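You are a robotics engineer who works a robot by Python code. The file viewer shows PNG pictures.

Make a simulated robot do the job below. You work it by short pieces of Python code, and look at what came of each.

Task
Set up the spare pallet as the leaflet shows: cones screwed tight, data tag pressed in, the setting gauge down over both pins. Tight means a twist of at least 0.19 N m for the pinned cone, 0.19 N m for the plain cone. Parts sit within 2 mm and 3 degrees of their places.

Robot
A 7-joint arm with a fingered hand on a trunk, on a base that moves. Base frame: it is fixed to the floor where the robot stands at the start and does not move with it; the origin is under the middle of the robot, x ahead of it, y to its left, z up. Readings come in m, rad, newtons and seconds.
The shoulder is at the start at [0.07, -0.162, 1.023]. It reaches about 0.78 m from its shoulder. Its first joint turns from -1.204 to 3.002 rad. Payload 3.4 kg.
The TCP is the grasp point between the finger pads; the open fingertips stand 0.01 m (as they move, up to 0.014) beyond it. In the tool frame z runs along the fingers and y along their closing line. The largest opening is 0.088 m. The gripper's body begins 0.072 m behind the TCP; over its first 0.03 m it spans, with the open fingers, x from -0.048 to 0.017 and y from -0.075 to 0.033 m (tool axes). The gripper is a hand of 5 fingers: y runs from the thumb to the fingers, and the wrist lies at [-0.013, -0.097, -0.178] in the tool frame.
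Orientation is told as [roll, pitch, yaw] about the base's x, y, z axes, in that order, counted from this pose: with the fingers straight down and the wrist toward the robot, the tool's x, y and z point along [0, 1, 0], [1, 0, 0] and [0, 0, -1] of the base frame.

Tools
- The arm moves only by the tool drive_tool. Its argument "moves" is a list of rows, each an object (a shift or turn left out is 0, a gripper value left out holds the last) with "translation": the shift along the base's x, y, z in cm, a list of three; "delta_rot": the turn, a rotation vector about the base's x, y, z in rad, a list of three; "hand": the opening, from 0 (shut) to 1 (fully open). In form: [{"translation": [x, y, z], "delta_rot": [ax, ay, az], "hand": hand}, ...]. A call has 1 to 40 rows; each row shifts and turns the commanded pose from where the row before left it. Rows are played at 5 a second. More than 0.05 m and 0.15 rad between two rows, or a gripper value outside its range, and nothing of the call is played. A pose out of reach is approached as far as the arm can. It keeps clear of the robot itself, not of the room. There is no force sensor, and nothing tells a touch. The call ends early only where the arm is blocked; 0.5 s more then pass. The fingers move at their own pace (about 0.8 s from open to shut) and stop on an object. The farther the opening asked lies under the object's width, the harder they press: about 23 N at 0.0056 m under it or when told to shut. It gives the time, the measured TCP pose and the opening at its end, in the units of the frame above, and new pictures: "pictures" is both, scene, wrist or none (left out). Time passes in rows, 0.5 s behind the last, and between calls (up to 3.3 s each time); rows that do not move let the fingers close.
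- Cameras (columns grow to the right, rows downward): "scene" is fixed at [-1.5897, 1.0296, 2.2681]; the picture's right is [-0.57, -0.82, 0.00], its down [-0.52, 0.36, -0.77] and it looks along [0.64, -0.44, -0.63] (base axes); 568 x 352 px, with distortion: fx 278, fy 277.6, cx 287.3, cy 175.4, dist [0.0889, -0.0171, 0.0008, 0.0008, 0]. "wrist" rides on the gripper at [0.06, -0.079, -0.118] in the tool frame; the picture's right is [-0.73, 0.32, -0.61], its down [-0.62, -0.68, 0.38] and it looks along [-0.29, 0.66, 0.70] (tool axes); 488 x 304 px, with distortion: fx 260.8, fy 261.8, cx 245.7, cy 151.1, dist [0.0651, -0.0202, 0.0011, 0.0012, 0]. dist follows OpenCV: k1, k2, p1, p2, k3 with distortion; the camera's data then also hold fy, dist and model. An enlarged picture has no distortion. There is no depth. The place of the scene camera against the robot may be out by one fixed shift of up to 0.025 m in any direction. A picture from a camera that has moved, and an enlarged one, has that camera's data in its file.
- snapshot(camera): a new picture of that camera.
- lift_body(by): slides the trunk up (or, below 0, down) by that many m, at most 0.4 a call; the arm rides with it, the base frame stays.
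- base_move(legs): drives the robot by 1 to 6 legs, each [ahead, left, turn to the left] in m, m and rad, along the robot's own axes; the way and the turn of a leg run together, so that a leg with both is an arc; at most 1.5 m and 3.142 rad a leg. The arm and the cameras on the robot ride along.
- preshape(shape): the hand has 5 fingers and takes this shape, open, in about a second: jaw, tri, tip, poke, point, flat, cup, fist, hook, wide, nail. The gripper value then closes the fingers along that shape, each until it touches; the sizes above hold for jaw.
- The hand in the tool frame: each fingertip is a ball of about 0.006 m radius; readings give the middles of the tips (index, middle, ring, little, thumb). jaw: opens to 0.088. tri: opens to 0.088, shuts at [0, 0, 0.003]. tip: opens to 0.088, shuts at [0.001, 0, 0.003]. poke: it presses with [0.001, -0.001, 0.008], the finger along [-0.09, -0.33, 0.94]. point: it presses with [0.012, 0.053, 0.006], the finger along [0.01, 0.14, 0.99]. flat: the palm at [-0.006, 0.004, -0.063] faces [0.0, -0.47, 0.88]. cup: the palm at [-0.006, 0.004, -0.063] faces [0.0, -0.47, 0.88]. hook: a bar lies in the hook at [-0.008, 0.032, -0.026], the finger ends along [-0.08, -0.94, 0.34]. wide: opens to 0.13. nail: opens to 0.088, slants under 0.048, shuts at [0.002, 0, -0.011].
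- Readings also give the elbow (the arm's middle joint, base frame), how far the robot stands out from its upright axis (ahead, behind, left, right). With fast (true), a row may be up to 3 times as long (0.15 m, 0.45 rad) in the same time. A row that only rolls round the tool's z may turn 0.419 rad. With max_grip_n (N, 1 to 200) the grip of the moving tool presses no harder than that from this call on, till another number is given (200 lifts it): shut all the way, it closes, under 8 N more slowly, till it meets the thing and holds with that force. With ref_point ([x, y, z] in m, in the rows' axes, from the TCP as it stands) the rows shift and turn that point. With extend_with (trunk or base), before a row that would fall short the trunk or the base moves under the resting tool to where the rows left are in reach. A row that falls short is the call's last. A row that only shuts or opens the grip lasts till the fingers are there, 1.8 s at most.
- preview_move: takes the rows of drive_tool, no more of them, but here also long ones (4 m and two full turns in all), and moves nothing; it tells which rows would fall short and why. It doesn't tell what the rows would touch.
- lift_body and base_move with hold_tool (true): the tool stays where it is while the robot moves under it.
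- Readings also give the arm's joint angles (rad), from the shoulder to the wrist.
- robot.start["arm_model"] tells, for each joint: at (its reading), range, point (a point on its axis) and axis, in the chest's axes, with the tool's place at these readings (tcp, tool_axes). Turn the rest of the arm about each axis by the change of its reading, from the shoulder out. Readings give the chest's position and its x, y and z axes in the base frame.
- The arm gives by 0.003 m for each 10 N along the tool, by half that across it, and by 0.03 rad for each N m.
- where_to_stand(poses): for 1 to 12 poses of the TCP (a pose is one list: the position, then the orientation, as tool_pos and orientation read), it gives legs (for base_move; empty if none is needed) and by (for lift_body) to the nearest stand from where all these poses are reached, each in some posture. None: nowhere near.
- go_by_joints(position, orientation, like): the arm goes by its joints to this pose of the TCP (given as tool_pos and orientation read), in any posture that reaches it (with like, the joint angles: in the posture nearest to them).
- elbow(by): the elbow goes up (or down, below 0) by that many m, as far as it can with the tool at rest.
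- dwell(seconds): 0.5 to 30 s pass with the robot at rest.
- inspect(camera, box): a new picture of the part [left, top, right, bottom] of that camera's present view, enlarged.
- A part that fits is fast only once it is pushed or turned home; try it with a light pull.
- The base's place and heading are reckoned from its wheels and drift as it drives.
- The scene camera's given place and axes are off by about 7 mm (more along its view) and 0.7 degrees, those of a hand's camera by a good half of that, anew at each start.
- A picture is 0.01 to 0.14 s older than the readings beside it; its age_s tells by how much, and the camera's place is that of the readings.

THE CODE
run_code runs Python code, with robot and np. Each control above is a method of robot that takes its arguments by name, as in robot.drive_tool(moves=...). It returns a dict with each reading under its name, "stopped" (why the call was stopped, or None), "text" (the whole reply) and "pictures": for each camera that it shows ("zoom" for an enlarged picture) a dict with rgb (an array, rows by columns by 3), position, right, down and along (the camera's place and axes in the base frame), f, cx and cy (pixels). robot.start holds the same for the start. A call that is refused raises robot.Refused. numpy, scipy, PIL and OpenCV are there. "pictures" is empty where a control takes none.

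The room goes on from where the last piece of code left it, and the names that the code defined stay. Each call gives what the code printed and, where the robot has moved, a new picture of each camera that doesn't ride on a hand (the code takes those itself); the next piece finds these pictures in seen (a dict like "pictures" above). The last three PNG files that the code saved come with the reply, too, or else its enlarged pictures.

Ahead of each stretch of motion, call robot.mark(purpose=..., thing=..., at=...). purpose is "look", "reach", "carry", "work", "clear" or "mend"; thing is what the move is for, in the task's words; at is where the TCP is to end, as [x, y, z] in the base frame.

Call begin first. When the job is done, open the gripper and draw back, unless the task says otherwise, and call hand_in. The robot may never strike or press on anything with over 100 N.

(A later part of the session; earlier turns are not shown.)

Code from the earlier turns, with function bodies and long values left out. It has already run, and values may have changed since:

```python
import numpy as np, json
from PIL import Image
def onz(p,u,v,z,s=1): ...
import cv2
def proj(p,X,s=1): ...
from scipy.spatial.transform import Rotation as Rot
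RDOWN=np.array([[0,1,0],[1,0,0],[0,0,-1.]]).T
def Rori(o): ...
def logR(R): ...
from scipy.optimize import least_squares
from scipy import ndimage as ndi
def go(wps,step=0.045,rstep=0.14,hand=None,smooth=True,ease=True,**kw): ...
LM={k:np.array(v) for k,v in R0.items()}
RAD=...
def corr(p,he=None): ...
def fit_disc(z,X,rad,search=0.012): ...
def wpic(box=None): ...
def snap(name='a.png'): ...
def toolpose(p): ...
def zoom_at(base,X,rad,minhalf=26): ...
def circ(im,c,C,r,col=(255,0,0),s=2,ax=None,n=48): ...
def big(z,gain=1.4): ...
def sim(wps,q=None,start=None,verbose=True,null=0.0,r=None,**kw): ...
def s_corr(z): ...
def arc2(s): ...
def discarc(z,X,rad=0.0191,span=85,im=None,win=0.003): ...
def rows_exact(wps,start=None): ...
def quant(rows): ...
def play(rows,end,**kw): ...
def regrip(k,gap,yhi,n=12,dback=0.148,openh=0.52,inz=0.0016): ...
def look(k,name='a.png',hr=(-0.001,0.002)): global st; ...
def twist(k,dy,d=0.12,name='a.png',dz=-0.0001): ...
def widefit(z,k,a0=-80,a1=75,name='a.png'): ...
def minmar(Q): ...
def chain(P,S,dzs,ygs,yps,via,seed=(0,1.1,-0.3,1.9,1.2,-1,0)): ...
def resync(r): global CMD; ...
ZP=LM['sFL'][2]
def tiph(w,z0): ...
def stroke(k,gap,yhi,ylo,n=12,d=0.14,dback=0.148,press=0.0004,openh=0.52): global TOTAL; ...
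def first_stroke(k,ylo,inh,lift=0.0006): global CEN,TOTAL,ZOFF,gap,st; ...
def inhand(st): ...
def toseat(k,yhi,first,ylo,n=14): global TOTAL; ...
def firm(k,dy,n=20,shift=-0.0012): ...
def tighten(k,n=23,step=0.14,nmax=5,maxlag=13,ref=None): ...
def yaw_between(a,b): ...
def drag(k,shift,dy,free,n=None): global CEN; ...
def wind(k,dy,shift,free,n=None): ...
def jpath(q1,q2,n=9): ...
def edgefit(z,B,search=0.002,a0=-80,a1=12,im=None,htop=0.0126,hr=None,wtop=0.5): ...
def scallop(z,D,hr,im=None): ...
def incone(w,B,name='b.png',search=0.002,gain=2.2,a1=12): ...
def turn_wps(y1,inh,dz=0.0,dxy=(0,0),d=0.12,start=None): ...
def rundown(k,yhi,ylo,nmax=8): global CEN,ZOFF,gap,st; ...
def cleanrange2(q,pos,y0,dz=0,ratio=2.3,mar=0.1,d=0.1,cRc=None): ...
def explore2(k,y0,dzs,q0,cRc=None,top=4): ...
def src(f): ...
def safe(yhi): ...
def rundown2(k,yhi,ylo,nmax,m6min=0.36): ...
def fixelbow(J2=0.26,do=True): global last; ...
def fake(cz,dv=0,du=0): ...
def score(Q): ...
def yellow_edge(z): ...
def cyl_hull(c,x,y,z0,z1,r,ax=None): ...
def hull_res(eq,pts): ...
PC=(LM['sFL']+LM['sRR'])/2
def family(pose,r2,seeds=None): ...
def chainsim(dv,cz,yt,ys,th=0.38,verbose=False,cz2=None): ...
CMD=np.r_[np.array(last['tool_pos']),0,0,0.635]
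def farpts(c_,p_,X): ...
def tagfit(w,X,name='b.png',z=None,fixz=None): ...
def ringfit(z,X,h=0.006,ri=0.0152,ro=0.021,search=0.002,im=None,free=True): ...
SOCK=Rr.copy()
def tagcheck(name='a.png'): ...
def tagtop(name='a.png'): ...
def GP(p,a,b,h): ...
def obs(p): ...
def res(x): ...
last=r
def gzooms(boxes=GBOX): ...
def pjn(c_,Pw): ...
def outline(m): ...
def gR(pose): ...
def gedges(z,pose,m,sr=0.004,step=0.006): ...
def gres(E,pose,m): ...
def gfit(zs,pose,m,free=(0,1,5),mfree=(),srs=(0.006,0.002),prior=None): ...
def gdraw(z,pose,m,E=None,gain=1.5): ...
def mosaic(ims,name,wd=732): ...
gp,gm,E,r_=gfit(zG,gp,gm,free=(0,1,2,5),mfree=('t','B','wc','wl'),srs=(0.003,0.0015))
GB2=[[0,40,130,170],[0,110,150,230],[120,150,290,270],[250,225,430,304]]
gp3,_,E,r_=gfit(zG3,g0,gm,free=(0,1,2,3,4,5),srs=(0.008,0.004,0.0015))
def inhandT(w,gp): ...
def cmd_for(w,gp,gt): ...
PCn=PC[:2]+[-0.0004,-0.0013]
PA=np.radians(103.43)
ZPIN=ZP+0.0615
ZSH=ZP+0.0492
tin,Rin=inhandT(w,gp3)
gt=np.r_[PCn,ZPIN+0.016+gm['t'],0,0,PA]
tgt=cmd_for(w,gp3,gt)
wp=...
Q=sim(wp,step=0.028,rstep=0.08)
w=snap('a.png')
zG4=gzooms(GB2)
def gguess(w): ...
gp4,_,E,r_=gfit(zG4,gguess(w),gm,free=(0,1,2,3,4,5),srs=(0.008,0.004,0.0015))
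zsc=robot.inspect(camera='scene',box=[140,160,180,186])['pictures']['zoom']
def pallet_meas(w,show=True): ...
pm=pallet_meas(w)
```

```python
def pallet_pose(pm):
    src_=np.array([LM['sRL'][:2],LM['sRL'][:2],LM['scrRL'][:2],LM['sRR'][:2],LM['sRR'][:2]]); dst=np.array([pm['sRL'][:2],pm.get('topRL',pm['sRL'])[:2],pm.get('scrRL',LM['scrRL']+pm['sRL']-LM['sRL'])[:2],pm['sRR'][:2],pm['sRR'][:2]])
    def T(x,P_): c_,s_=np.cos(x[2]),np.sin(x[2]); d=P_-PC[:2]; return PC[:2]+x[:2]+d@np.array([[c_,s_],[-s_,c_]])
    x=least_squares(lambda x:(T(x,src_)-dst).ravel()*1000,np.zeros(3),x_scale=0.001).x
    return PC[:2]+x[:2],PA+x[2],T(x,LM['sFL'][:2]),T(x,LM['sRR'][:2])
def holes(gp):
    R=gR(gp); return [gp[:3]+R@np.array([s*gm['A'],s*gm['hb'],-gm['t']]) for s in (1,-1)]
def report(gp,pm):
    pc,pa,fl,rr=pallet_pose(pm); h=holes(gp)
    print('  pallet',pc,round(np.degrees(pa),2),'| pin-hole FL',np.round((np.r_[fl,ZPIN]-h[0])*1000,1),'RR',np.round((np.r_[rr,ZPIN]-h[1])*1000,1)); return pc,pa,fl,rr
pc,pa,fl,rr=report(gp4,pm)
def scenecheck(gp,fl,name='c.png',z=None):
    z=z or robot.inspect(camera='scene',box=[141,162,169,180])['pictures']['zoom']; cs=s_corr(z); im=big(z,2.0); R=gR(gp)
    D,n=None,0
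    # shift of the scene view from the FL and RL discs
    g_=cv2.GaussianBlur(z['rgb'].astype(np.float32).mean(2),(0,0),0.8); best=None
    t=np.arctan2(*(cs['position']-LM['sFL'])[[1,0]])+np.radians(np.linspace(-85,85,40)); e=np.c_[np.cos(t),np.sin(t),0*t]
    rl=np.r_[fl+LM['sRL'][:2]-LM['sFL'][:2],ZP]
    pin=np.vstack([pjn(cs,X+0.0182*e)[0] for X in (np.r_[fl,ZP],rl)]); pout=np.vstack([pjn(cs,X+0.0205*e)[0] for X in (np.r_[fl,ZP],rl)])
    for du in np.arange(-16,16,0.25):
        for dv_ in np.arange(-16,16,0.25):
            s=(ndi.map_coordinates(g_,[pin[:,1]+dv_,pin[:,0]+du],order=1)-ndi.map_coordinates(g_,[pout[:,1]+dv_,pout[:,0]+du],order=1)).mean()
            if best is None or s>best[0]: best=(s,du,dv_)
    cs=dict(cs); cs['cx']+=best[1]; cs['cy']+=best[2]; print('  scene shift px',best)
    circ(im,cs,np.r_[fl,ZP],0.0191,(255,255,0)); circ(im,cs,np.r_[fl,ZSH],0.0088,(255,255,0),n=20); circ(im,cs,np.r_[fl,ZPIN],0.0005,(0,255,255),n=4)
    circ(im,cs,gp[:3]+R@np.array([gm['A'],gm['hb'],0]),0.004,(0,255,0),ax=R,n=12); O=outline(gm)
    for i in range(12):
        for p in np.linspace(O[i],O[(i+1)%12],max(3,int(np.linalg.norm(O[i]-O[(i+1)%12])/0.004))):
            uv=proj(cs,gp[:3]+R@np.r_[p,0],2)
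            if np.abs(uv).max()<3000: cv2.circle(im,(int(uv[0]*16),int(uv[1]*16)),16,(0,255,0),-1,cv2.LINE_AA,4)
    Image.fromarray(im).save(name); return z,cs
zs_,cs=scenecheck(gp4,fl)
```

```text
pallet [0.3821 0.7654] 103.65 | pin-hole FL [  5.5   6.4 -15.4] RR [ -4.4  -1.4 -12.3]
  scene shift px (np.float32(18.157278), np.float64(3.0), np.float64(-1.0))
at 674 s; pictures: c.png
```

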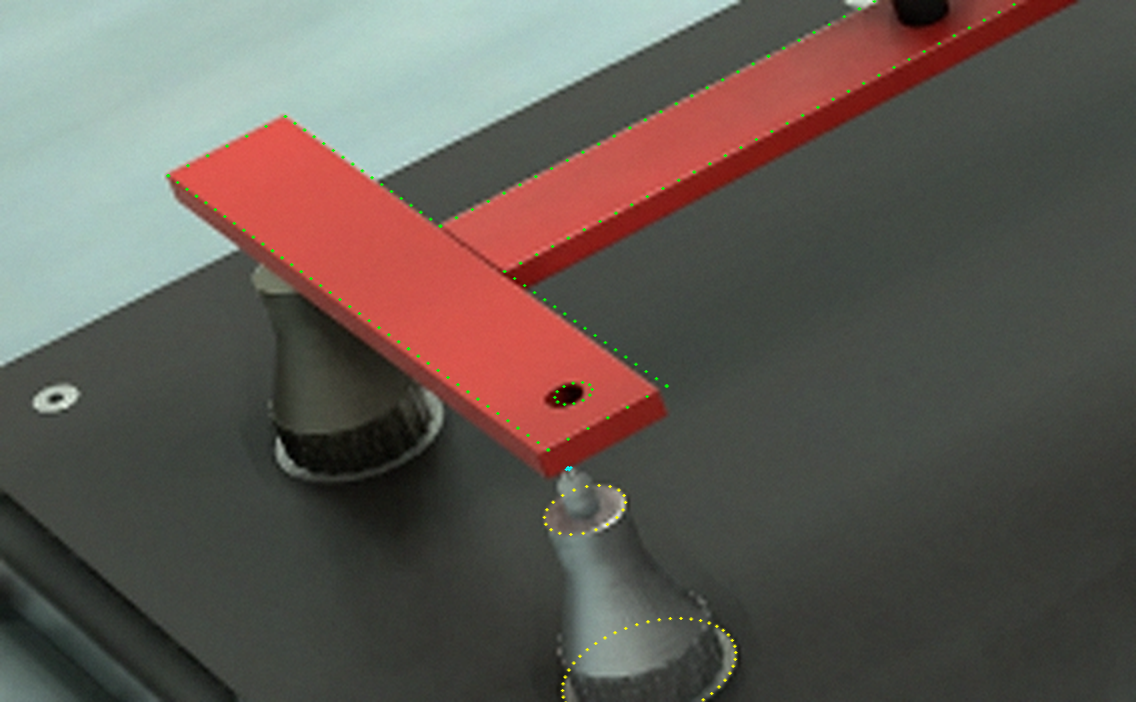

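```python
def Tp(pc,pa,X):
    a=pa-PA; c_,s_=np.cos(a),np.sin(a); d=np.array(X[:2])-PC[:2]; return np.r_[pc+np.array([c_*d[0]-s_*d[1],s_*d[0]+c_*d[1]]),X[2]]
def circ_edges(z,cs,X,rad,span,win,pol=1,n=40,ref=None):
    g_=cv2.GaussianBlur(z['rgb'].astype(np.float32).mean(2),(0,0),0.8); az=np.arctan2(*(cs['position']-X)[[1,0]]); out=[]
    for t in az+np.radians(np.linspace(span[0],span[1],n)):
        e=np.array([np.cos(t),np.sin(t),0]); rs=rad+np.linspace(-win,win,41); uv,_=pjn(cs,X+rs[:,None]*e)
        if uv.min()<1 or uv[:,0].max()>g_.shape[1]-2 or uv[:,1].max()>g_.shape[0]-2: continue
        pr=ndi.map_coordinates(g_,[uv[:,1],uv[:,0]],order=1); dd=-pol*np.gradient(pr); j=dd.argmax()
        if 3<j<37 and dd[j]>0.6:
            ww=np.clip(dd-dd[j]*0.5,0,None); ww[np.abs(np.arange(41)-j)>10]=0; out.append((ww[:,None]*uv).sum(0)/ww.sum())
    return np.array(out).reshape(-1,2)
def scene_cal(z,pc,pa,shift=(3,-1)):
    cs=dict(s_corr(z)); cs['cx']+=shift[0]; cs['cy']+=shift[1]
    feats=[(Tp(pc,pa,LM['sFL']),0.0191,(-80,80),0.002),(Tp(pc,pa,LM['sRL']),0.0191,(-80,80),0.002),(Tp(pc,pa,LM['scrRL']),0.0052,(-180,171),0.0025),(Tp(pc,pa,LM['scrFL']),0.0052,(-180,171),0.0025),(Tp(pc,pa,np.r_[SOCK[:2]+[0.0004,0.0015],ZP+0.006]),0.021,(-80,80),0.002)]
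    for X,rad,span,win in feats:
        uv=circ_edges(z,cs,X,rad,span,win)
        if len(uv)<10: print('   none'); continue
        Pw=np.array([onz(cs,u_,v_,X[2]) for u_,v_ in uv]); s=least_squares(lambda x:(np.linalg.norm(Pw[:,:2]-x,axis=1)-rad)*1000,X[:2],loss='cauchy',f_scale=0.3,x_scale=0.001)
        print('   ',np.round(X,3),'offset mm',np.round((s.x-X[:2])*1000,2),len(uv),np.median(np.abs(s.fun)).round(2))
    return cs
zs5=robot.inspect(camera='scene',box=[132,160,188,200])['pictures']['zoom']
cs5=scene_cal(zs5,pc,pa,shift=(3*zs5['f']/zs_['f'],-1*zs5['f']/zs_['f'])); print(zs5['f'],zs_['f'])
im=gdraw2=big(zs5,2.0); Image.fromarray(im).save('a.png')
```

```text
[0.276 0.918 0.888] offset mm [-0.64 -0.08] 39 0.11
    [0.407 0.949 0.888] offset mm [-0.3  -0.54] 34 0.14
    [0.463 1.006 0.888] offset mm [ 0.84 -0.7 ] 39 0.14
    [0.122 0.924 0.889] offset mm [-0.94  0.92] 40 0.09
    [0.218 0.724 0.894] offset mm [-2.47  1.06] 14 0.08
2462.1 4530.3
at 674 s; pictures: a.png
```

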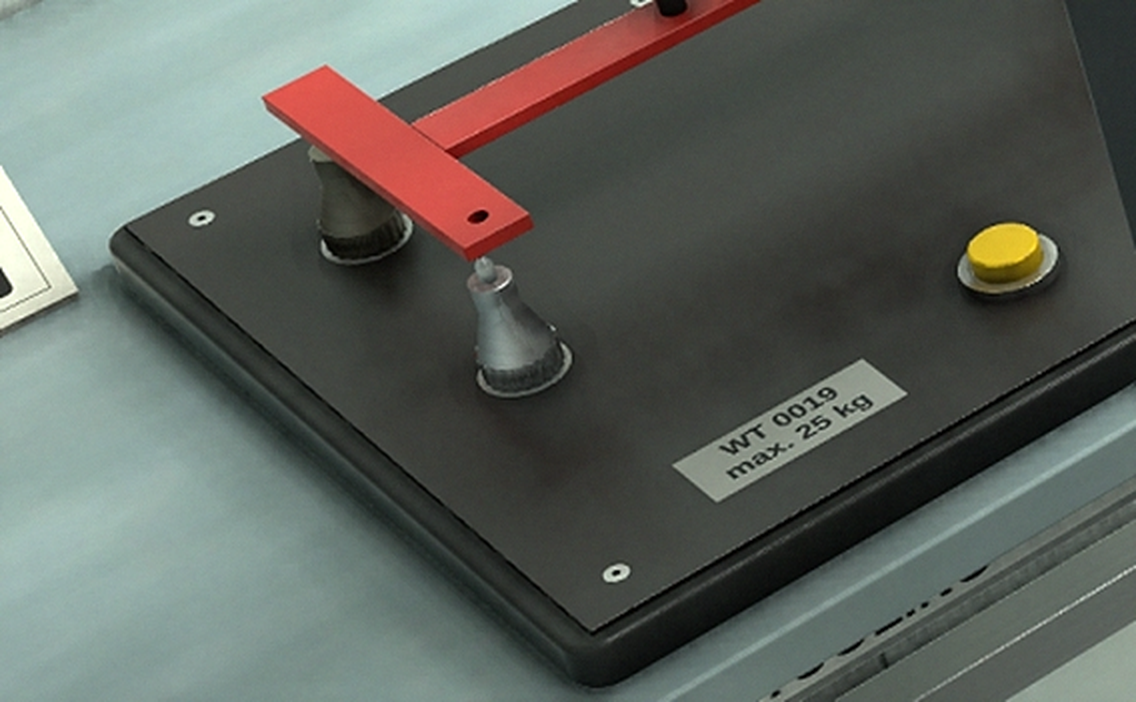

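```python
_corr0=corr if '_corr0' not in globals() else _corr0
def corr(p,he=None):
    if he is None and 'cam' in p: return p['cam']
    return _corr0(p,he)
def scene_reg(zlist,pc,pa):
    z=zlist[0]; cs=dict(s_corr(z)); sh=np.array([3,-1])*z['f']/4530.3; cs['cx']+=sh[0]; cs['cy']+=sh[1]; A_=[];B_=[]
    for k_,rad,span,win in (('sFL',0.0191,(-80,80),0.0025),('sRL',0.0191,(-80,80),0.0025),('scrRL',0.0052,(-180,171),0.003),('scrFL',0.0052,(-180,171),0.003)):
        X=Tp(pc,pa,LM[k_]); uv=circ_edges(z,cs,X,rad,span,win)
        if len(uv)<10: continue
        Pw=np.array([onz(cs,u_,v_,X[2]) for u_,v_ in uv]); s=least_squares(lambda x:(np.linalg.norm(Pw[:,:2]-x,axis=1)-rad)*1000,X[:2],loss='cauchy',f_scale=0.3,x_scale=0.001); A_.append(s.x); B_.append(X[:2])
    A_=np.array(A_);B_=np.array(B_); ma,mb=A_.mean(0),B_.mean(0); a=A_-ma;b=B_-mb; ang=np.arctan2((a[:,0]*b[:,1]-a[:,1]*b[:,0]).sum(),(a*b).sum()); Rz=Rot.from_euler('z',ang).as_matrix()
    print('  scene reg deg',round(np.degrees(ang),2),'resid',np.round((a@Rz[:2,:2].T-b)*1000,1).tolist())
    for z in zlist:
        cs=dict(s_corr(z)); sh=np.array([3,-1])*z['f']/4530.3; cs['cx']+=sh[0]; cs['cy']+=sh[1]
        cs['position']=Rz@(cs['position']-np.r_[ma,0])+np.r_[mb,0]
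        for k_ in('right','down','along'): cs[k_]=Rz@cs[k_]
        z['cam']=cs
def scene_views():
    return [robot.inspect(camera='scene',box=b)['pictures']['zoom'] for b in ([132,160,188,200],[141,162,169,180],[152,156,180,174])]
def hole_scene(z,gp):
    cs=corr(z); X=gp[:3]+gR(gp)@np.array([gm['A'],gm['hb'],0]); a=z['rgb'].astype(np.float32); uv=pjn(cs,X)[0][0]
    yy,xx=np.mgrid[:a.shape[0],:a.shape[1]]; m=np.hypot(xx-uv[0],yy-uv[1])<0.0075/2.3*cs['f']; red=cv2.GaussianBlur(a[...,0],(0,0),0.7); hi=np.percentile(red[m],80); lo=red[m].min()
    ww=np.clip((hi-red)/(hi-lo)*3-0.7,0,1)*m; c_=np.array([(ww*xx).sum(),(ww*yy).sum()])/ww.sum(); H=onz(cs,c_[0],c_[1],X[2]); print('  hole seen - fitted mm',np.round((H-X)*1000,2)); return H
sv=scene_views(); scene_reg(sv,pc,pa)
gp5,_,E,r_=gfit(zG4+sv[1:],gp4,gm,free=(0,1,2,3,4,5),srs=(0.003,0.002)); hole_scene(sv[1],gp5); hole_scene(sv[1],gp4); report(gp5,pm)
mosaic([gdraw(z_,gp5,gm,gain=2.0) for z_ in sv[1:]+zG4[:1]+zG4[3:]],'a.png')
```

```text
scene reg deg 0.33 resid [[-0.2, -0.2], [-0.0, 0.1], [0.8, 0.2], [-0.5, -0.1]]
  gauge [0.3807 0.7637 0.9721] rpy deg [  0.49   0.08 105.06] {} n 374 med 0.174 sd [0.08 0.03 0.07 0.61 0.4  0.41]
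  hole seen - fitted mm [ 0.5  -0.07  0.  ]
  hole seen - fitted mm [0.59 1.59 0.  ]
  pallet [0.3821 0.7654] 103.65 | pin-hole FL [  5.3   4.8 -15.4] RR [ -2.3  -1.2 -14.7]
at 674 s; pictures: a.png
```

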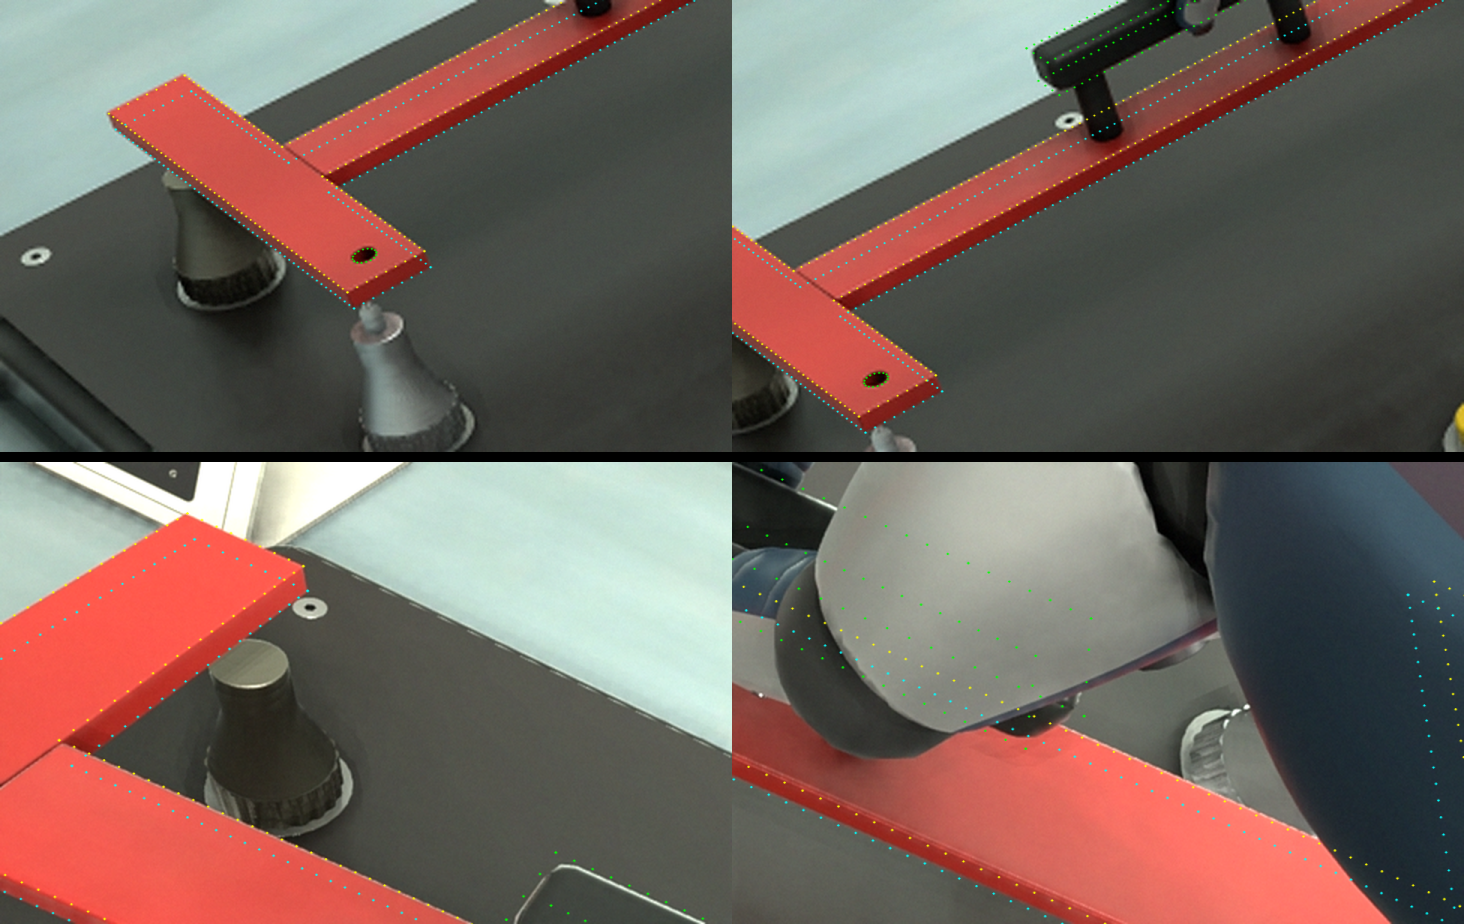

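```python
ge=0.7*gp5+0.3*gp4; gt=np.r_[pc,ZPIN+0.0032+gm['t'],0,0,pa]
tgt=cmd_for(w,ge,gt); print(tgt-CMD)
r=play(rows_exact([CMD+(tgt-CMD)*f_ for f_ in (0.2,0.55,0.85,1.0)]),tgt); print(last['fingertips'])
tin,Rin=inhandT(w,ge)
def gmeasure():
    global w,pm,pc,pa,fl,rr,gW,gJ,sv,zGn,tin,Rin
    w=snap('b.png'); zGn=gzooms(GB2); sv=scene_views(); pm=pallet_meas(w,False)
    gW=gfit(zGn,gguess(w),gm,free=(0,1,2,3,4,5),srs=(0.005,0.003,0.0015))[0]; pc,pa,fl,rr=report(gW,pm); scene_reg(sv,pc,pa)
    gJ=gfit(zGn+sv[1:],gW,gm,free=(0,1,2,3,4,5),srs=(0.003,0.002))[0]; hole_scene(sv[1],gJ); report(gJ,pm)
    print('  handle in tool',np.round(w['Rt'].T@(gJ[:3]+gR(gJ)@[0,0,0.0365]-w['tcp'])*1000,1)); tin,Rin=inhandT(w,0.7*gJ+0.3*gW)
    Image.fromarray(big(sv[1],2.0)).save('a.png')
gmeasure()
```

```text
[ 0.0009  0.0019 -0.0115 -0.0009 -0.0078 -0.0269]
t 675.0 pos [0.3848, 0.7673, 0.9999] ori [0.367, -0.008, 0.201] err mm/mrad [-0.2 -0.5  1.3 -3.2  4.5 -0.5] gap 0.0083 q [0.599, 0.723, -1.244, 2.077, 0.152, -1.175, 1.641] chest z 1.3801
[[0.0079, 0.0131, 0.0033], [-0.0092, 0.009, 0.0031], [-0.0218, -0.0038, -0.0547], [-0.0308, -0.004, -0.0589], [0.0028, -0.0122, 0.0023]]
sRR [ 0.95 -0.58  0.  ] 59
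scrRL [-8.98  1.44  0.  ] 5.2 0.2361111111111111
topRL [  9.18 -12.18   0.  ] 8.83 0.09722222222222222
numpy/_core/fromnumeric.py:3860: RuntimeWarning: Mean of empty slice.
  return _methods._mean(a, axis=axis, dtype=dtype,
numpy/_core/_methods.py:144: RuntimeWarning: invalid value encountered in scalar divide
  ret = ret.dtype.type(ret / rcount)
  gauge [-0.3865  3.9494  0.9422] rpy deg [-8.16  0.08 98.89] {} n 0 med nan sd [0. 0. 0. 0. 0. 0.]
Traceback (most recent call last):
  File "code178", line 13, in <module>
    gmeasure()
    ~~~~~~~~^^
  File "code178", line 9, in gmeasure
    gW=gfit(zGn,gguess(w),gm,free=(0,1,2,3,4,5),srs=(0.005,0.003,0.0015))[0]; pc,pa,fl,rr=report(gW,pm); scene_reg(sv,pc,pa)
                                                                                          ~~~~~~^^^^^^^
  File "code175", line 10, in report
    pc,pa,fl,rr=pallet_pose(pm); h=holes(gp)
                ~~~~~~~~~~~^^^^
  File "code175", line 3, in pallet_pose
    src_=np.array([LM['sRL'][:2],LM['sRL'][:2],LM['scrRL'][:2],LM['sRR'][:2],LM['sRR'][:2]]); dst=np.array([pm['sRL'][:2],pm.get('topRL',pm['sRL'])[:2],pm.get('scrRL',LM['scrRL']+pm['sRL']-LM['sRL'])[:2],pm['sRR'][:2],pm['sRR'][:2]])
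                                                                                                            ~~^^^^^^^
KeyError: 'sRL'
at 675 s; pictures: scene, b.png
```

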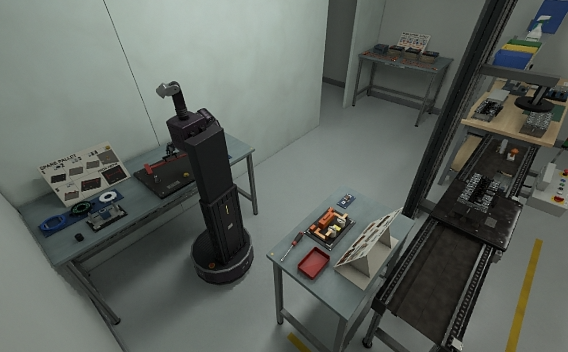

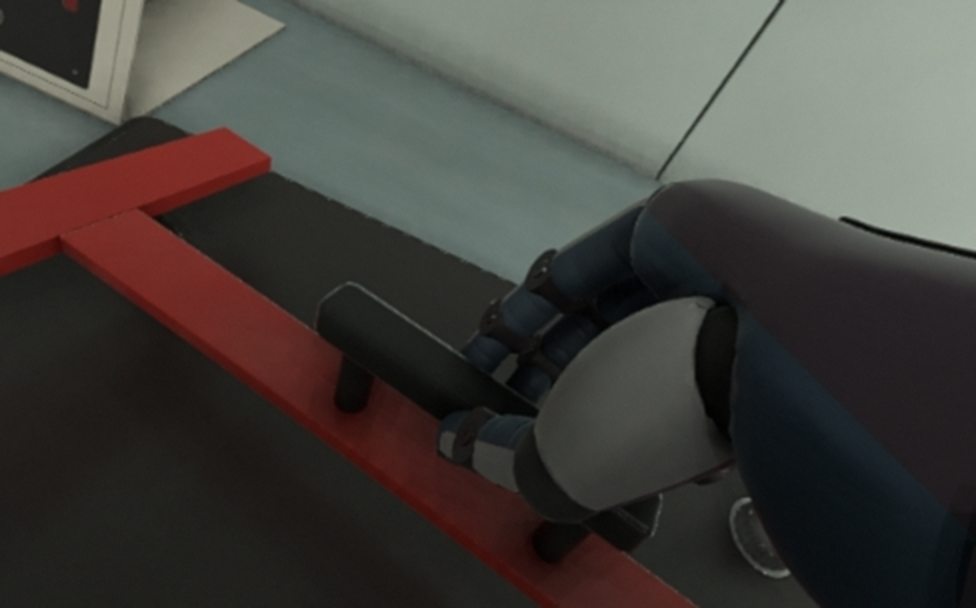

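```python
Image.fromarray(big(sv[0],2.0)).save('a.png'); Image.fromarray(big(sv[2],2.0)).save('b.png')
zh=wpic([150,120,340,290]); Image.fromarray(big(zh,2.2)).save('c.png')
print(last['text'])
```

```text
time_s: 675.0
tool_pos: [0.3848, 0.7673, 0.9999]
orientation: [0.367, -0.008, 0.201]
finger_gap: 0.0083
shape: tri
fingertips: [[0.0079, 0.0131, 0.0033], [-0.0092, 0.009, 0.0031], [-0.0218, -0.0038, -0.0547], [-0.0308, -0.004, -0.0589], [0.0028, -0.0122, 0.0023]]
joint angles: [0.599, 0.723, -1.244, 2.077, 0.152, -1.175, 1.641]
elbow: [0.2848, 0.4129, 1.1792]
joints allow a turn about the tool's z of: [0.349, -5.934]
trunk travel left (down, up): [-0.866, 0.074]
robot x, y, heading: [-0.0425, 0.6614, 0.365]
stands out: [0.475, 0.261, 0.261, 0.416]
chest position: [-0.0377, 0.6564, 1.3801]
chest axes: [[0.935, 0.3545, -0.0008], [-0.3545, 0.935, 0.0016], [0.0013, -0.0012, 1.0]]
at 675 s; pictures: a.png, b.png, c.png
```

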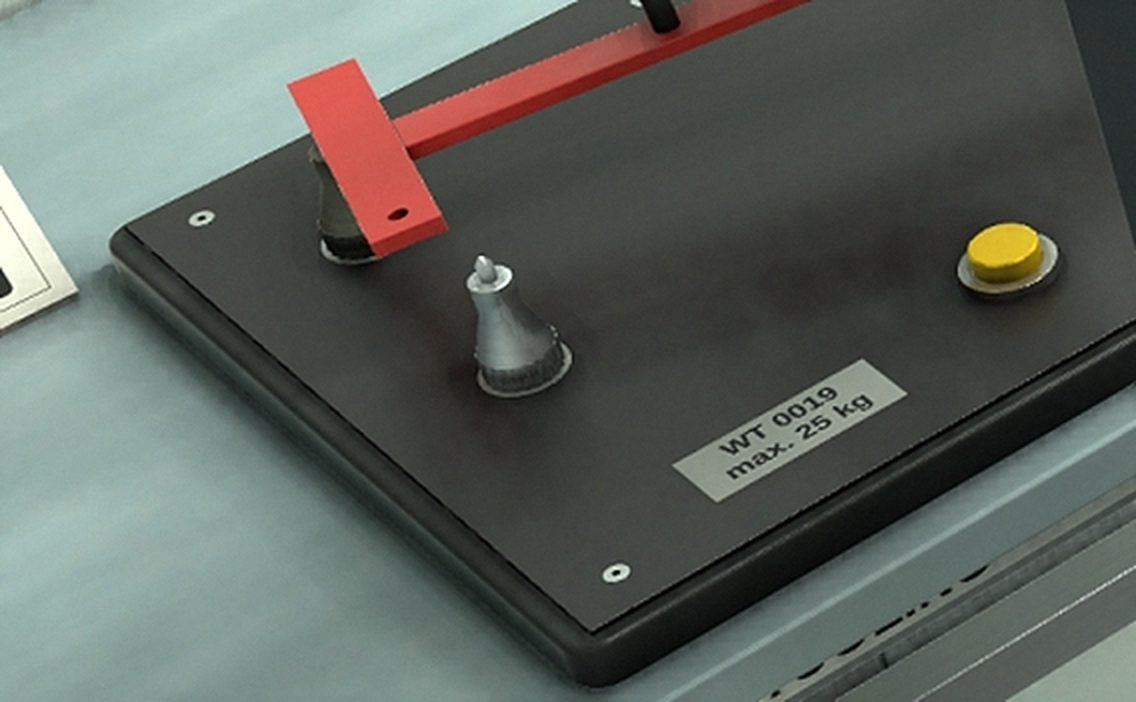

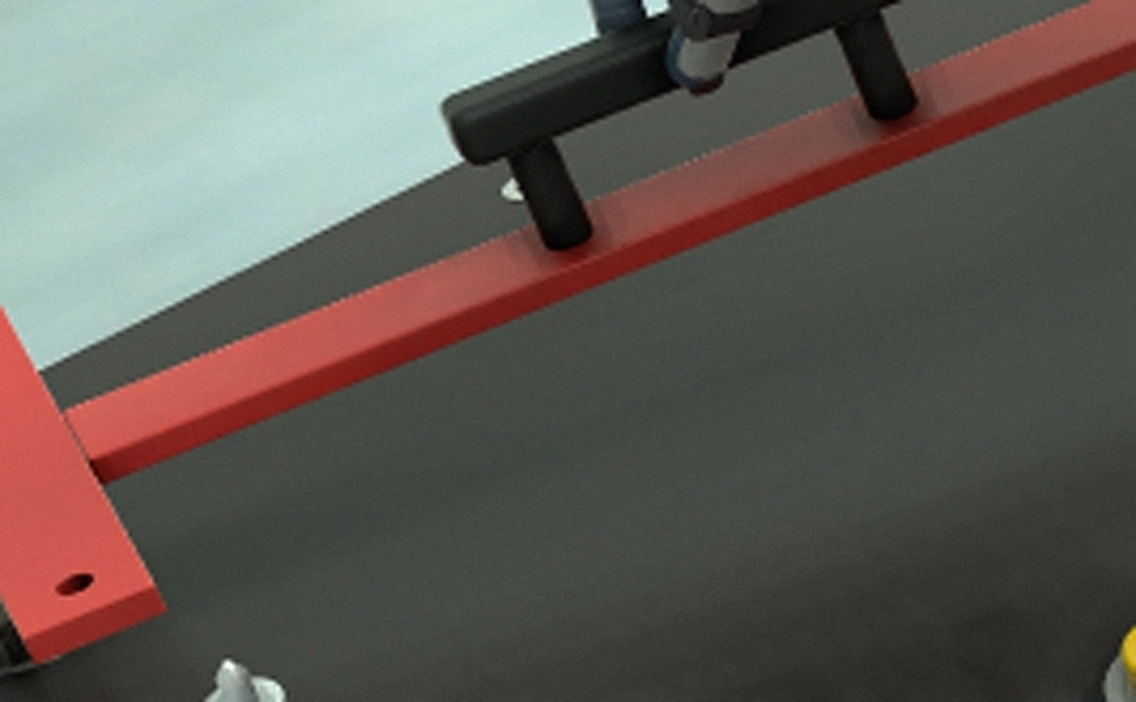

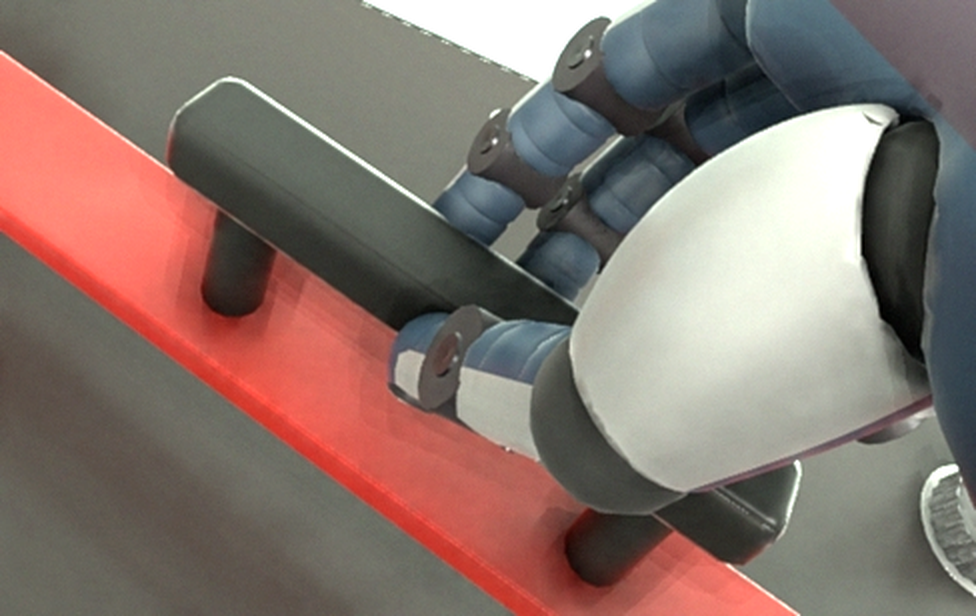

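```python
pc,pa=np.array([0.3821,0.7654]),np.radians(103.65)
sv=scene_views(); 
# scene camera is fixed: reuse the earlier registration (RL disc is hidden now)
def scene_fix(zlist,ang=np.radians(0.33)):
    scene_reg(zlist,pc,pa)
scene_fix(sv)
cw=corr(w); cs0=corr(sv[0]); A,B,wc,wl,t=[gm[k_] for k_ in('A','B','wc','wl','t')]
pts=[(cs0,(288,85),(A+wc,-B,0)),(cs0,(354,59),(A-wc,-B,0)),(cs0,(442,218),(A-wc,B,0)),(cs0,(374,246),(A+wc,B,0)),(cs0,(398,213),(A,gm['hb'],0)),(corr(sv[2]),(568,238),(0.0406,0,0)),(corr(sv[2]),(893,108),(-0.0406,0,0)),
     (cw,(226,127),(A+wc,-B,0)),(cw,(270,158),(A-wc,-B,0)),(cw,(137,209),(A-wc,-wl,0)),(cw,(61,235),(A-wc,wl,0)),(cw,(350,402),(0.0406,0,0)),(cw,(550,546),(-0.0406,0,0))]
f=lambda x:np.concatenate([(proj(c_,x[:3]+gR(x)@np.array(g_),2)-uv)/c_['f']*np.linalg.norm(x[:3]-c_['position'])*500 for c_,uv,g_ in pts])
s=least_squares(f,np.r_[pc,0.96,0,0,1.55],x_scale=0.001); print(s.x[:3],np.degrees(s.x[3:]),np.abs(s.fun).max())
zGn=gzooms([[0,50,140,150],[20,90,170,210],[120,150,290,290],[230,225,400,304]])
gJ=gfit(zGn+sv[1:],s.x,gm,free=(0,1,2,3,4,5),srs=(0.004,0.002))[0]
def clearance(gp):
    R=gR(gp)
    for k_ in('sFL','sRL','sRR','sFR'):
        X=Tp(pc,pa,np.r_[LM[k_][:2],ZPIN if k_ in('sFL','sRR') else ZSH]); l=R.T@(X-gp[:3]); print('   ',k_,'top in gauge frame mm',np.round(l*1000,1),'below plate by',round((-gm['t']-l[2])*1000,1))
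    for sa in(1,-1):
        for sb in(1,-1): print('    corner',sa,sb,np.round(gp[:3]+R@np.array([sa*A,sb*B,-t]),4))
    for i in(0,1,4): print('    tip',i,np.round(R.T@(w['tcp']+w['Rt']@np.array(last['fingertips'][i])-gp[:3])*1000,1))
clearance(gJ)
mosaic([gdraw(z_,gJ,gm,gain=2.0) for z_ in sv[1:]+zGn],'a.png')
```

```text
scene reg deg 0.33 resid [[-0.2, -0.2], [0.0, 0.0], [0.8, 0.3], [-0.6, -0.1]]
[0.3801 0.766  0.9602] [ 6.1106  3.2088 90.0721] 1.5111858916178422
  gauge [0.3793 0.7666 0.9611] rpy deg [ 6.13  3.45 89.76] {} n 362 med 0.101 sd [0.05 0.04 0.04 0.64 0.41 0.48]
    sFL top in gauge frame mm [151.1 103.4 -13.4] below plate by 6.1
    sRL top in gauge frame mm [184.  -28.3  -9.7] below plate by 2.3
    sRR top in gauge frame mm [-152.1 -111.5   -8.7] below plate by 1.4
    sFR top in gauge frame mm [-183.7   17.2  -36.8] below plate by 29.5
    corner 1 1 [0.2978 0.9395 0.9522]
    corner 1 -1 [0.4606 0.9378 0.9347]
    corner -1 1 [0.2963 0.5945 0.973 ]
    corner -1 -1 [0.4592 0.5928 0.9555]
    tip 0 [  8.7 -12.   40.3]
    tip 1 [ -7.5 -12.1  33.3]
    tip 4 [-1.4 11.4 36.1]
at 675 s; pictures: a.png
```

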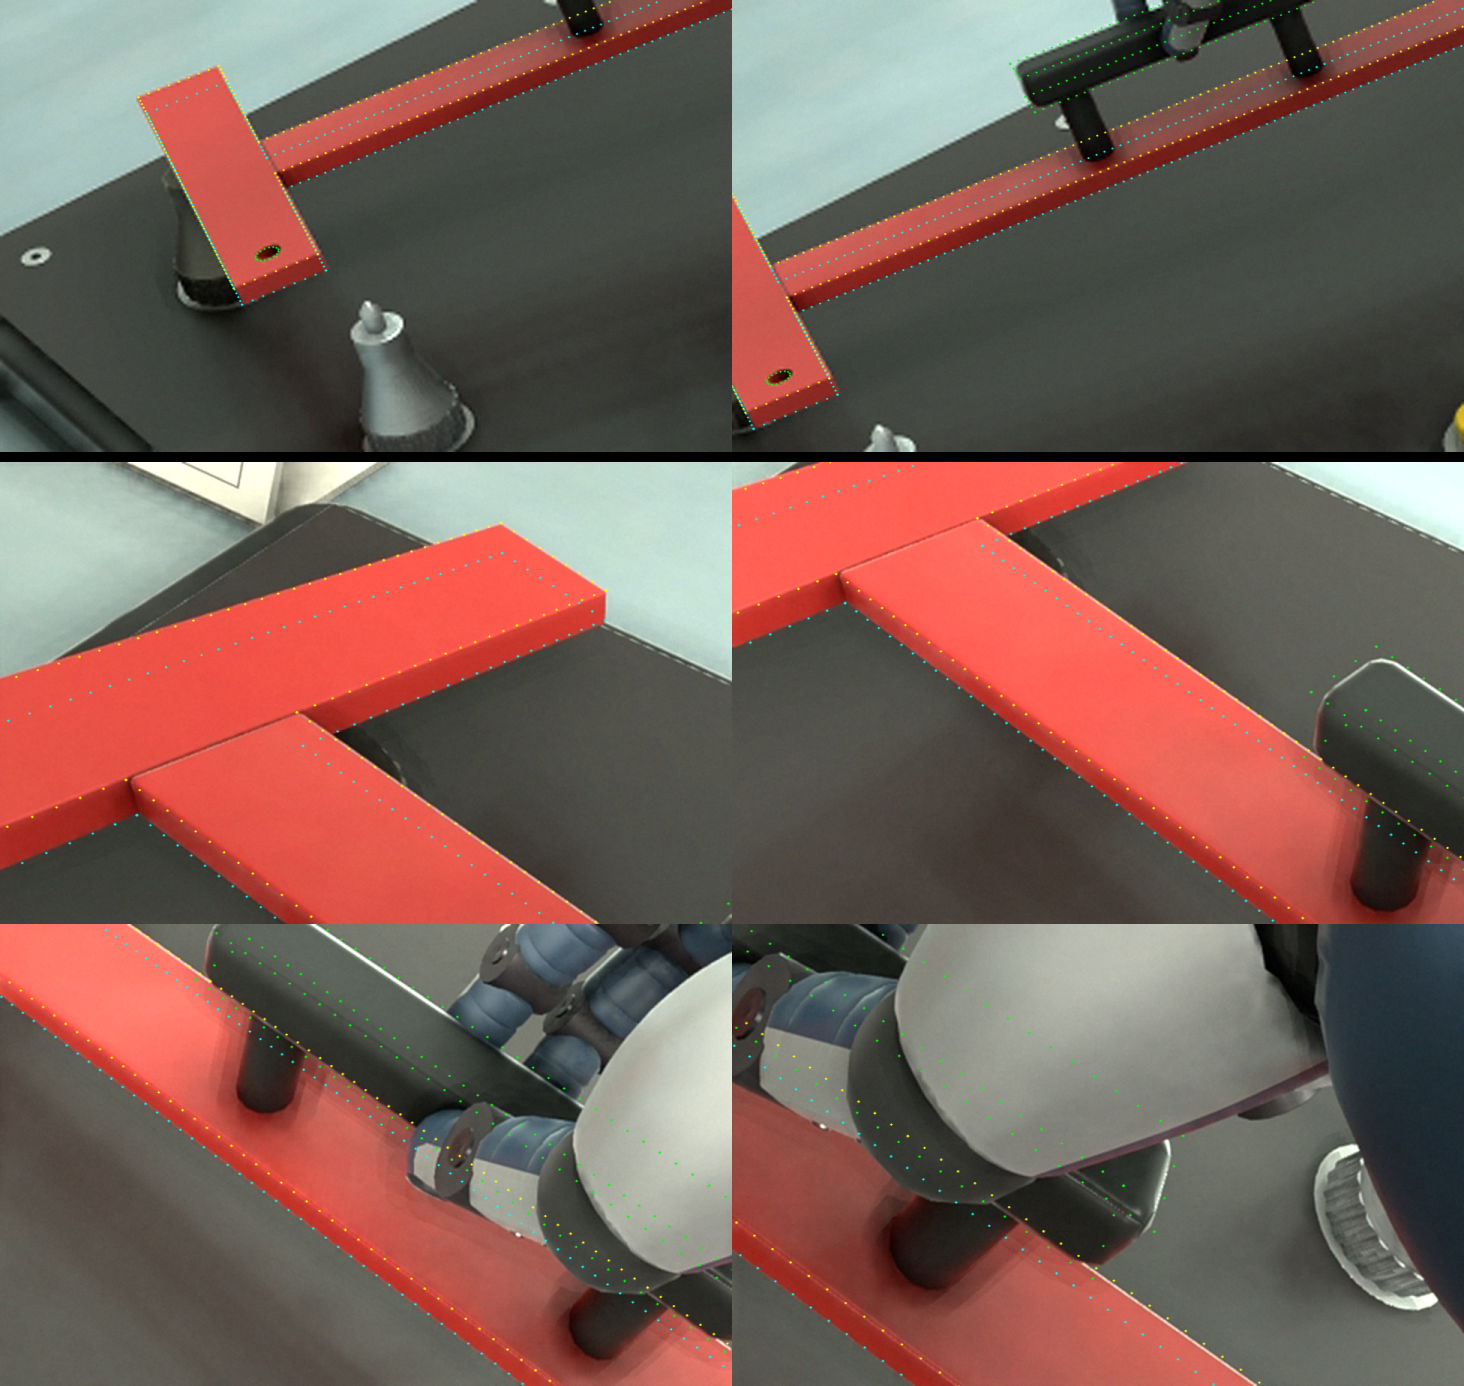

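```python
robot.mark(purpose='mend',thing='setting gauge',at=[float(pc[0]),float(pc[1]),1.006])
gt=np.r_[pc,ZPIN+0.011+gm['t'],0,0,pa]
tgt=cmd_for(w,gJ,gt); print(tgt,tgt-CMD)
n=14; ss=(1-np.cos(np.pi*np.arange(1,n+1)/n))/2; sz=np.clip(np.arange(1,n+1)/5,0,1); sz=(1-np.cos(np.pi*sz))/2
wp=[]
for a_,b_ in zip(ss,sz):
    p=CMD+(tgt-CMD)*a_; p[2]=CMD[2]+(tgt[2]-CMD[2])*b_; wp.append(p)
Q=sim(wp,smooth=False)
tin,Rin=inhandT(w,gJ)
r=play(rows_exact(wp),tgt); print(last['fingertips'])
w=snap('b.png'); Image.fromarray(big(robot.inspect(camera='scene',box=[132,160,188,200])['pictures']['zoom'],2.0)).save('a.png')
```

```text
[ 0.3842  0.7647  1.0058  0.4072 -0.1295  0.4445] [-0.0008 -0.0031  0.0072  0.037  -0.1171  0.243 ]
rows 2 end [ 0.61  0.83 -1.29  2.07  0.13 -0.85  1.51] margin [1.75 1.12 1.28 0.42 2.72 0.25 1.36] maxstep [0.01 0.06 0.02 0.02 0.01 0.18 0.07] min|J6| 0.85 err 0.0 elbow [0.2876 0.3834 1.1968]
t 678.1 pos [0.383, 0.7637, 1.0069] ori [0.411, -0.124, 0.442] err mm/mrad [-1.2 -1.   1.1  3.8  5.5 -2.5] gap 0.0086 q [0.597, 0.836, -1.271, 2.075, 0.133, -0.852, 1.504] chest z 1.3801
[[0.0058, 0.0123, 0.0043], [-0.0075, 0.0087, 0.0034], [-0.0218, -0.0038, -0.0547], [-0.0308, -0.004, -0.0589], [0.0023, -0.0123, 0.0023]]
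at 678 s; pictures: scene, b.png, a.png
```

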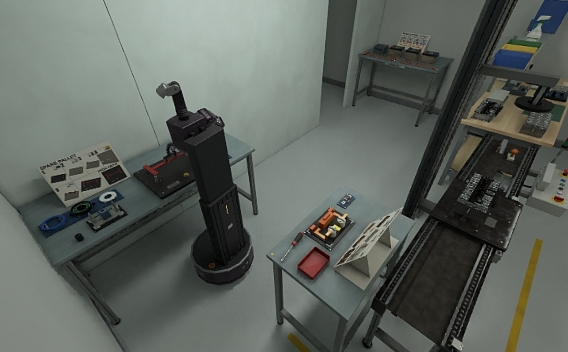

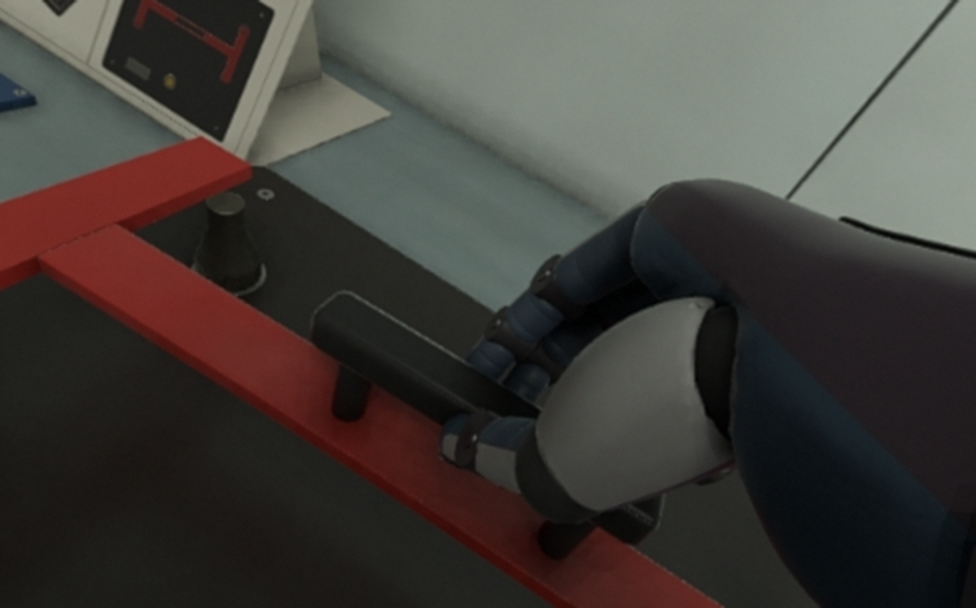

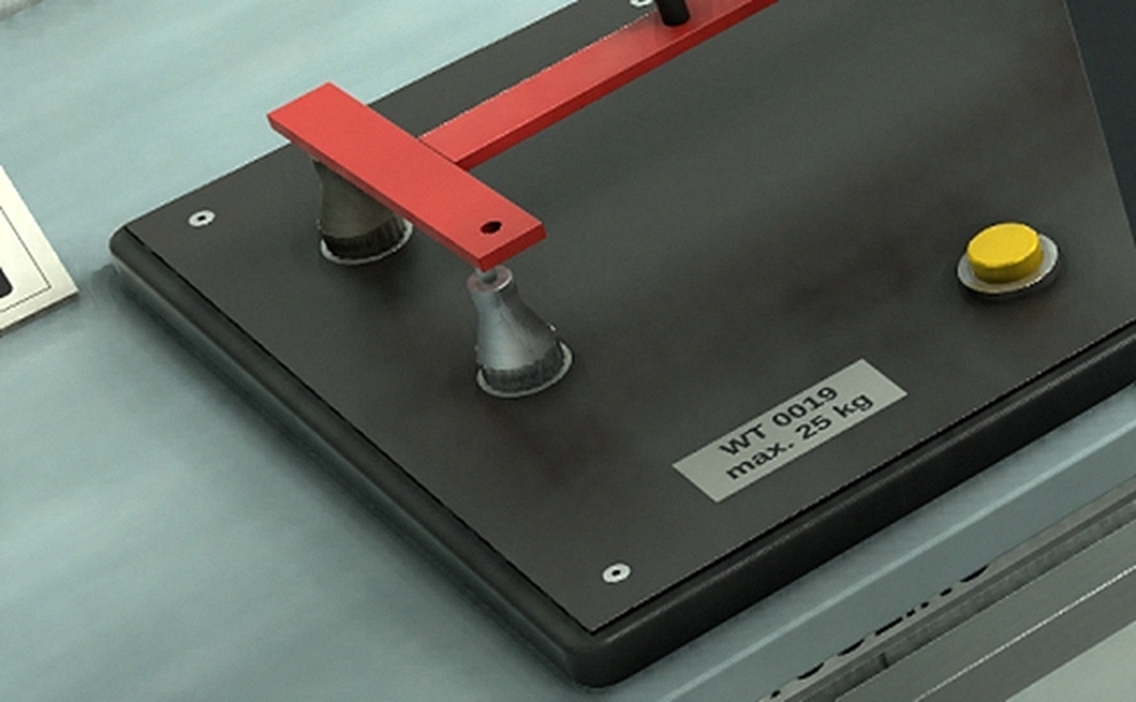

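```python
GB3=[[0,50,140,150],[20,90,170,210],[120,150,290,290],[230,225,400,304]]
def coarse(zs,w):
    best=None; g0=gguess(w); hc=g0[:3]+gR(g0)@[0,0,0.0365]
    for a_ in np.radians(np.arange(-18,18.1,1.5)):
        for b_ in np.radians([-3,0,3]):
            R=Rot.from_rotvec(w['Rt'][:,2]*a_).as_matrix()@gR(g0)@Rot.from_euler('y',b_).as_matrix(); g_=np.r_[hc-R@[0,0,0.0365],Rot.from_matrix(R).as_euler('xyz')]
            n_=sum(len([e for e in gedges(z_,g_,gm,0.004,step=0.015) if e[5]!='crease']) for z_ in zs)
            if best is None or n_>best[0]: best=(n_,g_,a_,b_)
    print('  coarse',best[0],np.degrees(best[2:])); return best[1]
def gmeasure():
    global w,pm,pc,pa,fl,rr,gW,gJ,sv,zGn,tin,Rin,ge
    w=snap('b.png'); zGn=gzooms(GB3); sv=scene_views()
    P0=np.array([0.3821,0.7654]); pa=np.radians(103.65); ds=[]
    for k_,X,rad in (('scrRL',LM['scrRL'],RAD['scrRL']),('topRL',LM['sRL']+[0,0,0.0492],0.0086)):
        X=Tp(P0,pa,X); z=zoom_at(w,X,rad+0.004); f=fit_disc(z,X,rad,0.004)
        if f is not None and f[2]>0.45: ds.append((f[0]-X)[:2]); print('  ',k_,np.round((f[0]-X)*1000,2),round(f[2],2))
    X=Tp(P0,pa,LM['sRL']); D,n=discarc(zoom_at(w,X,0.022),X)
    if D is not None and n>18: ds.append((D-X)[:2]); print('   sRL',np.round((D-X)*1000,2),n)
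    pc=P0+(np.mean(ds,0) if ds else 0); fl,rr=Tp(pc,pa,LM['sFL'])[:2],Tp(pc,pa,LM['sRR'])[:2]; scene_reg(sv,pc,pa)
    gW=gfit(zGn,coarse(zGn[:2]+zGn[3:]+sv[1:2],w),gm,free=(0,1,2,3,4,5),srs=(0.007,0.003,0.0015))[0]; rep(gW)
    gJ=gfit(zGn+sv[1:],gW,gm,free=(0,1,2,3,4,5),srs=(0.003,0.002))[0]; hole_scene(sv[1],gJ); rep(gJ); ge=0.75*gJ+0.25*gW
    print('  tips in gauge',[np.round(gR(gJ).T@(w['tcp']+w['Rt']@np.array(last['fingertips'][i])-gJ[:3])*1000,1).tolist() for i in(0,1,4)])
    t2,R2=inhandT(w,ge); print('  in-hand change mm',np.round((t2-tin)*1000,1),'deg about tool axes',np.round(np.degrees(Rot.from_matrix(R2@Rin.T).as_rotvec()),2)); tin,Rin=t2,R2
    Image.fromarray(gdraw(sv[1],gJ,gm,gain=2.0)).save('a.png')
def rep(gp):
    h=holes(gp); print('     pin-hole FL',np.round((np.r_[fl,ZPIN]-h[0])*1000,1),'RR',np.round((np.r_[rr,ZPIN]-h[1])*1000,1))
gmeasure()
```

```text
scrRL [-0.69 -0.3   0.  ] 0.93
   topRL [-0.5  -0.03  0.  ] 0.68
   sRL [-0.86 -0.32  0.  ] 28
  scene reg deg 0.32 resid [[-0.2, -0.2], [-0.1, 0.0], [0.8, 0.2], [-0.5, -0.1]]
  coarse 64 [-4.5  0. ]
  gauge [0.3823 0.7629 0.9659] rpy deg [  1.29  -0.52 107.06] {} n 175 med 0.051 sd [0.13 0.23 0.27 1.12 1.37 0.82]
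     pin-hole FL [  8.2   9.2 -11.9] RR [-9.6 -4.7 -5.8]
  gauge [0.3817 0.764  0.9665] rpy deg [  0.87   0.08 106.72] {} n 420 med 0.072 sd [0.05 0.02 0.05 0.66 0.28 0.31]
  hole seen - fitted mm [ 0.25 -0.27  0.  ]
     pin-hole FL [  7.9   7.5 -10.2] RR [-8.2 -5.  -8.6]
  tips in gauge [[7.1, -11.6, 40.1], [-5.8, -10.5, 35.2], [-0.5, 12.0, 37.2]]
  in-hand change mm [-1.9 -0.3  0.9] deg about tool axes [ 2.09  0.22 -2.68]
at 678 s; pictures: b.png, a.png
```

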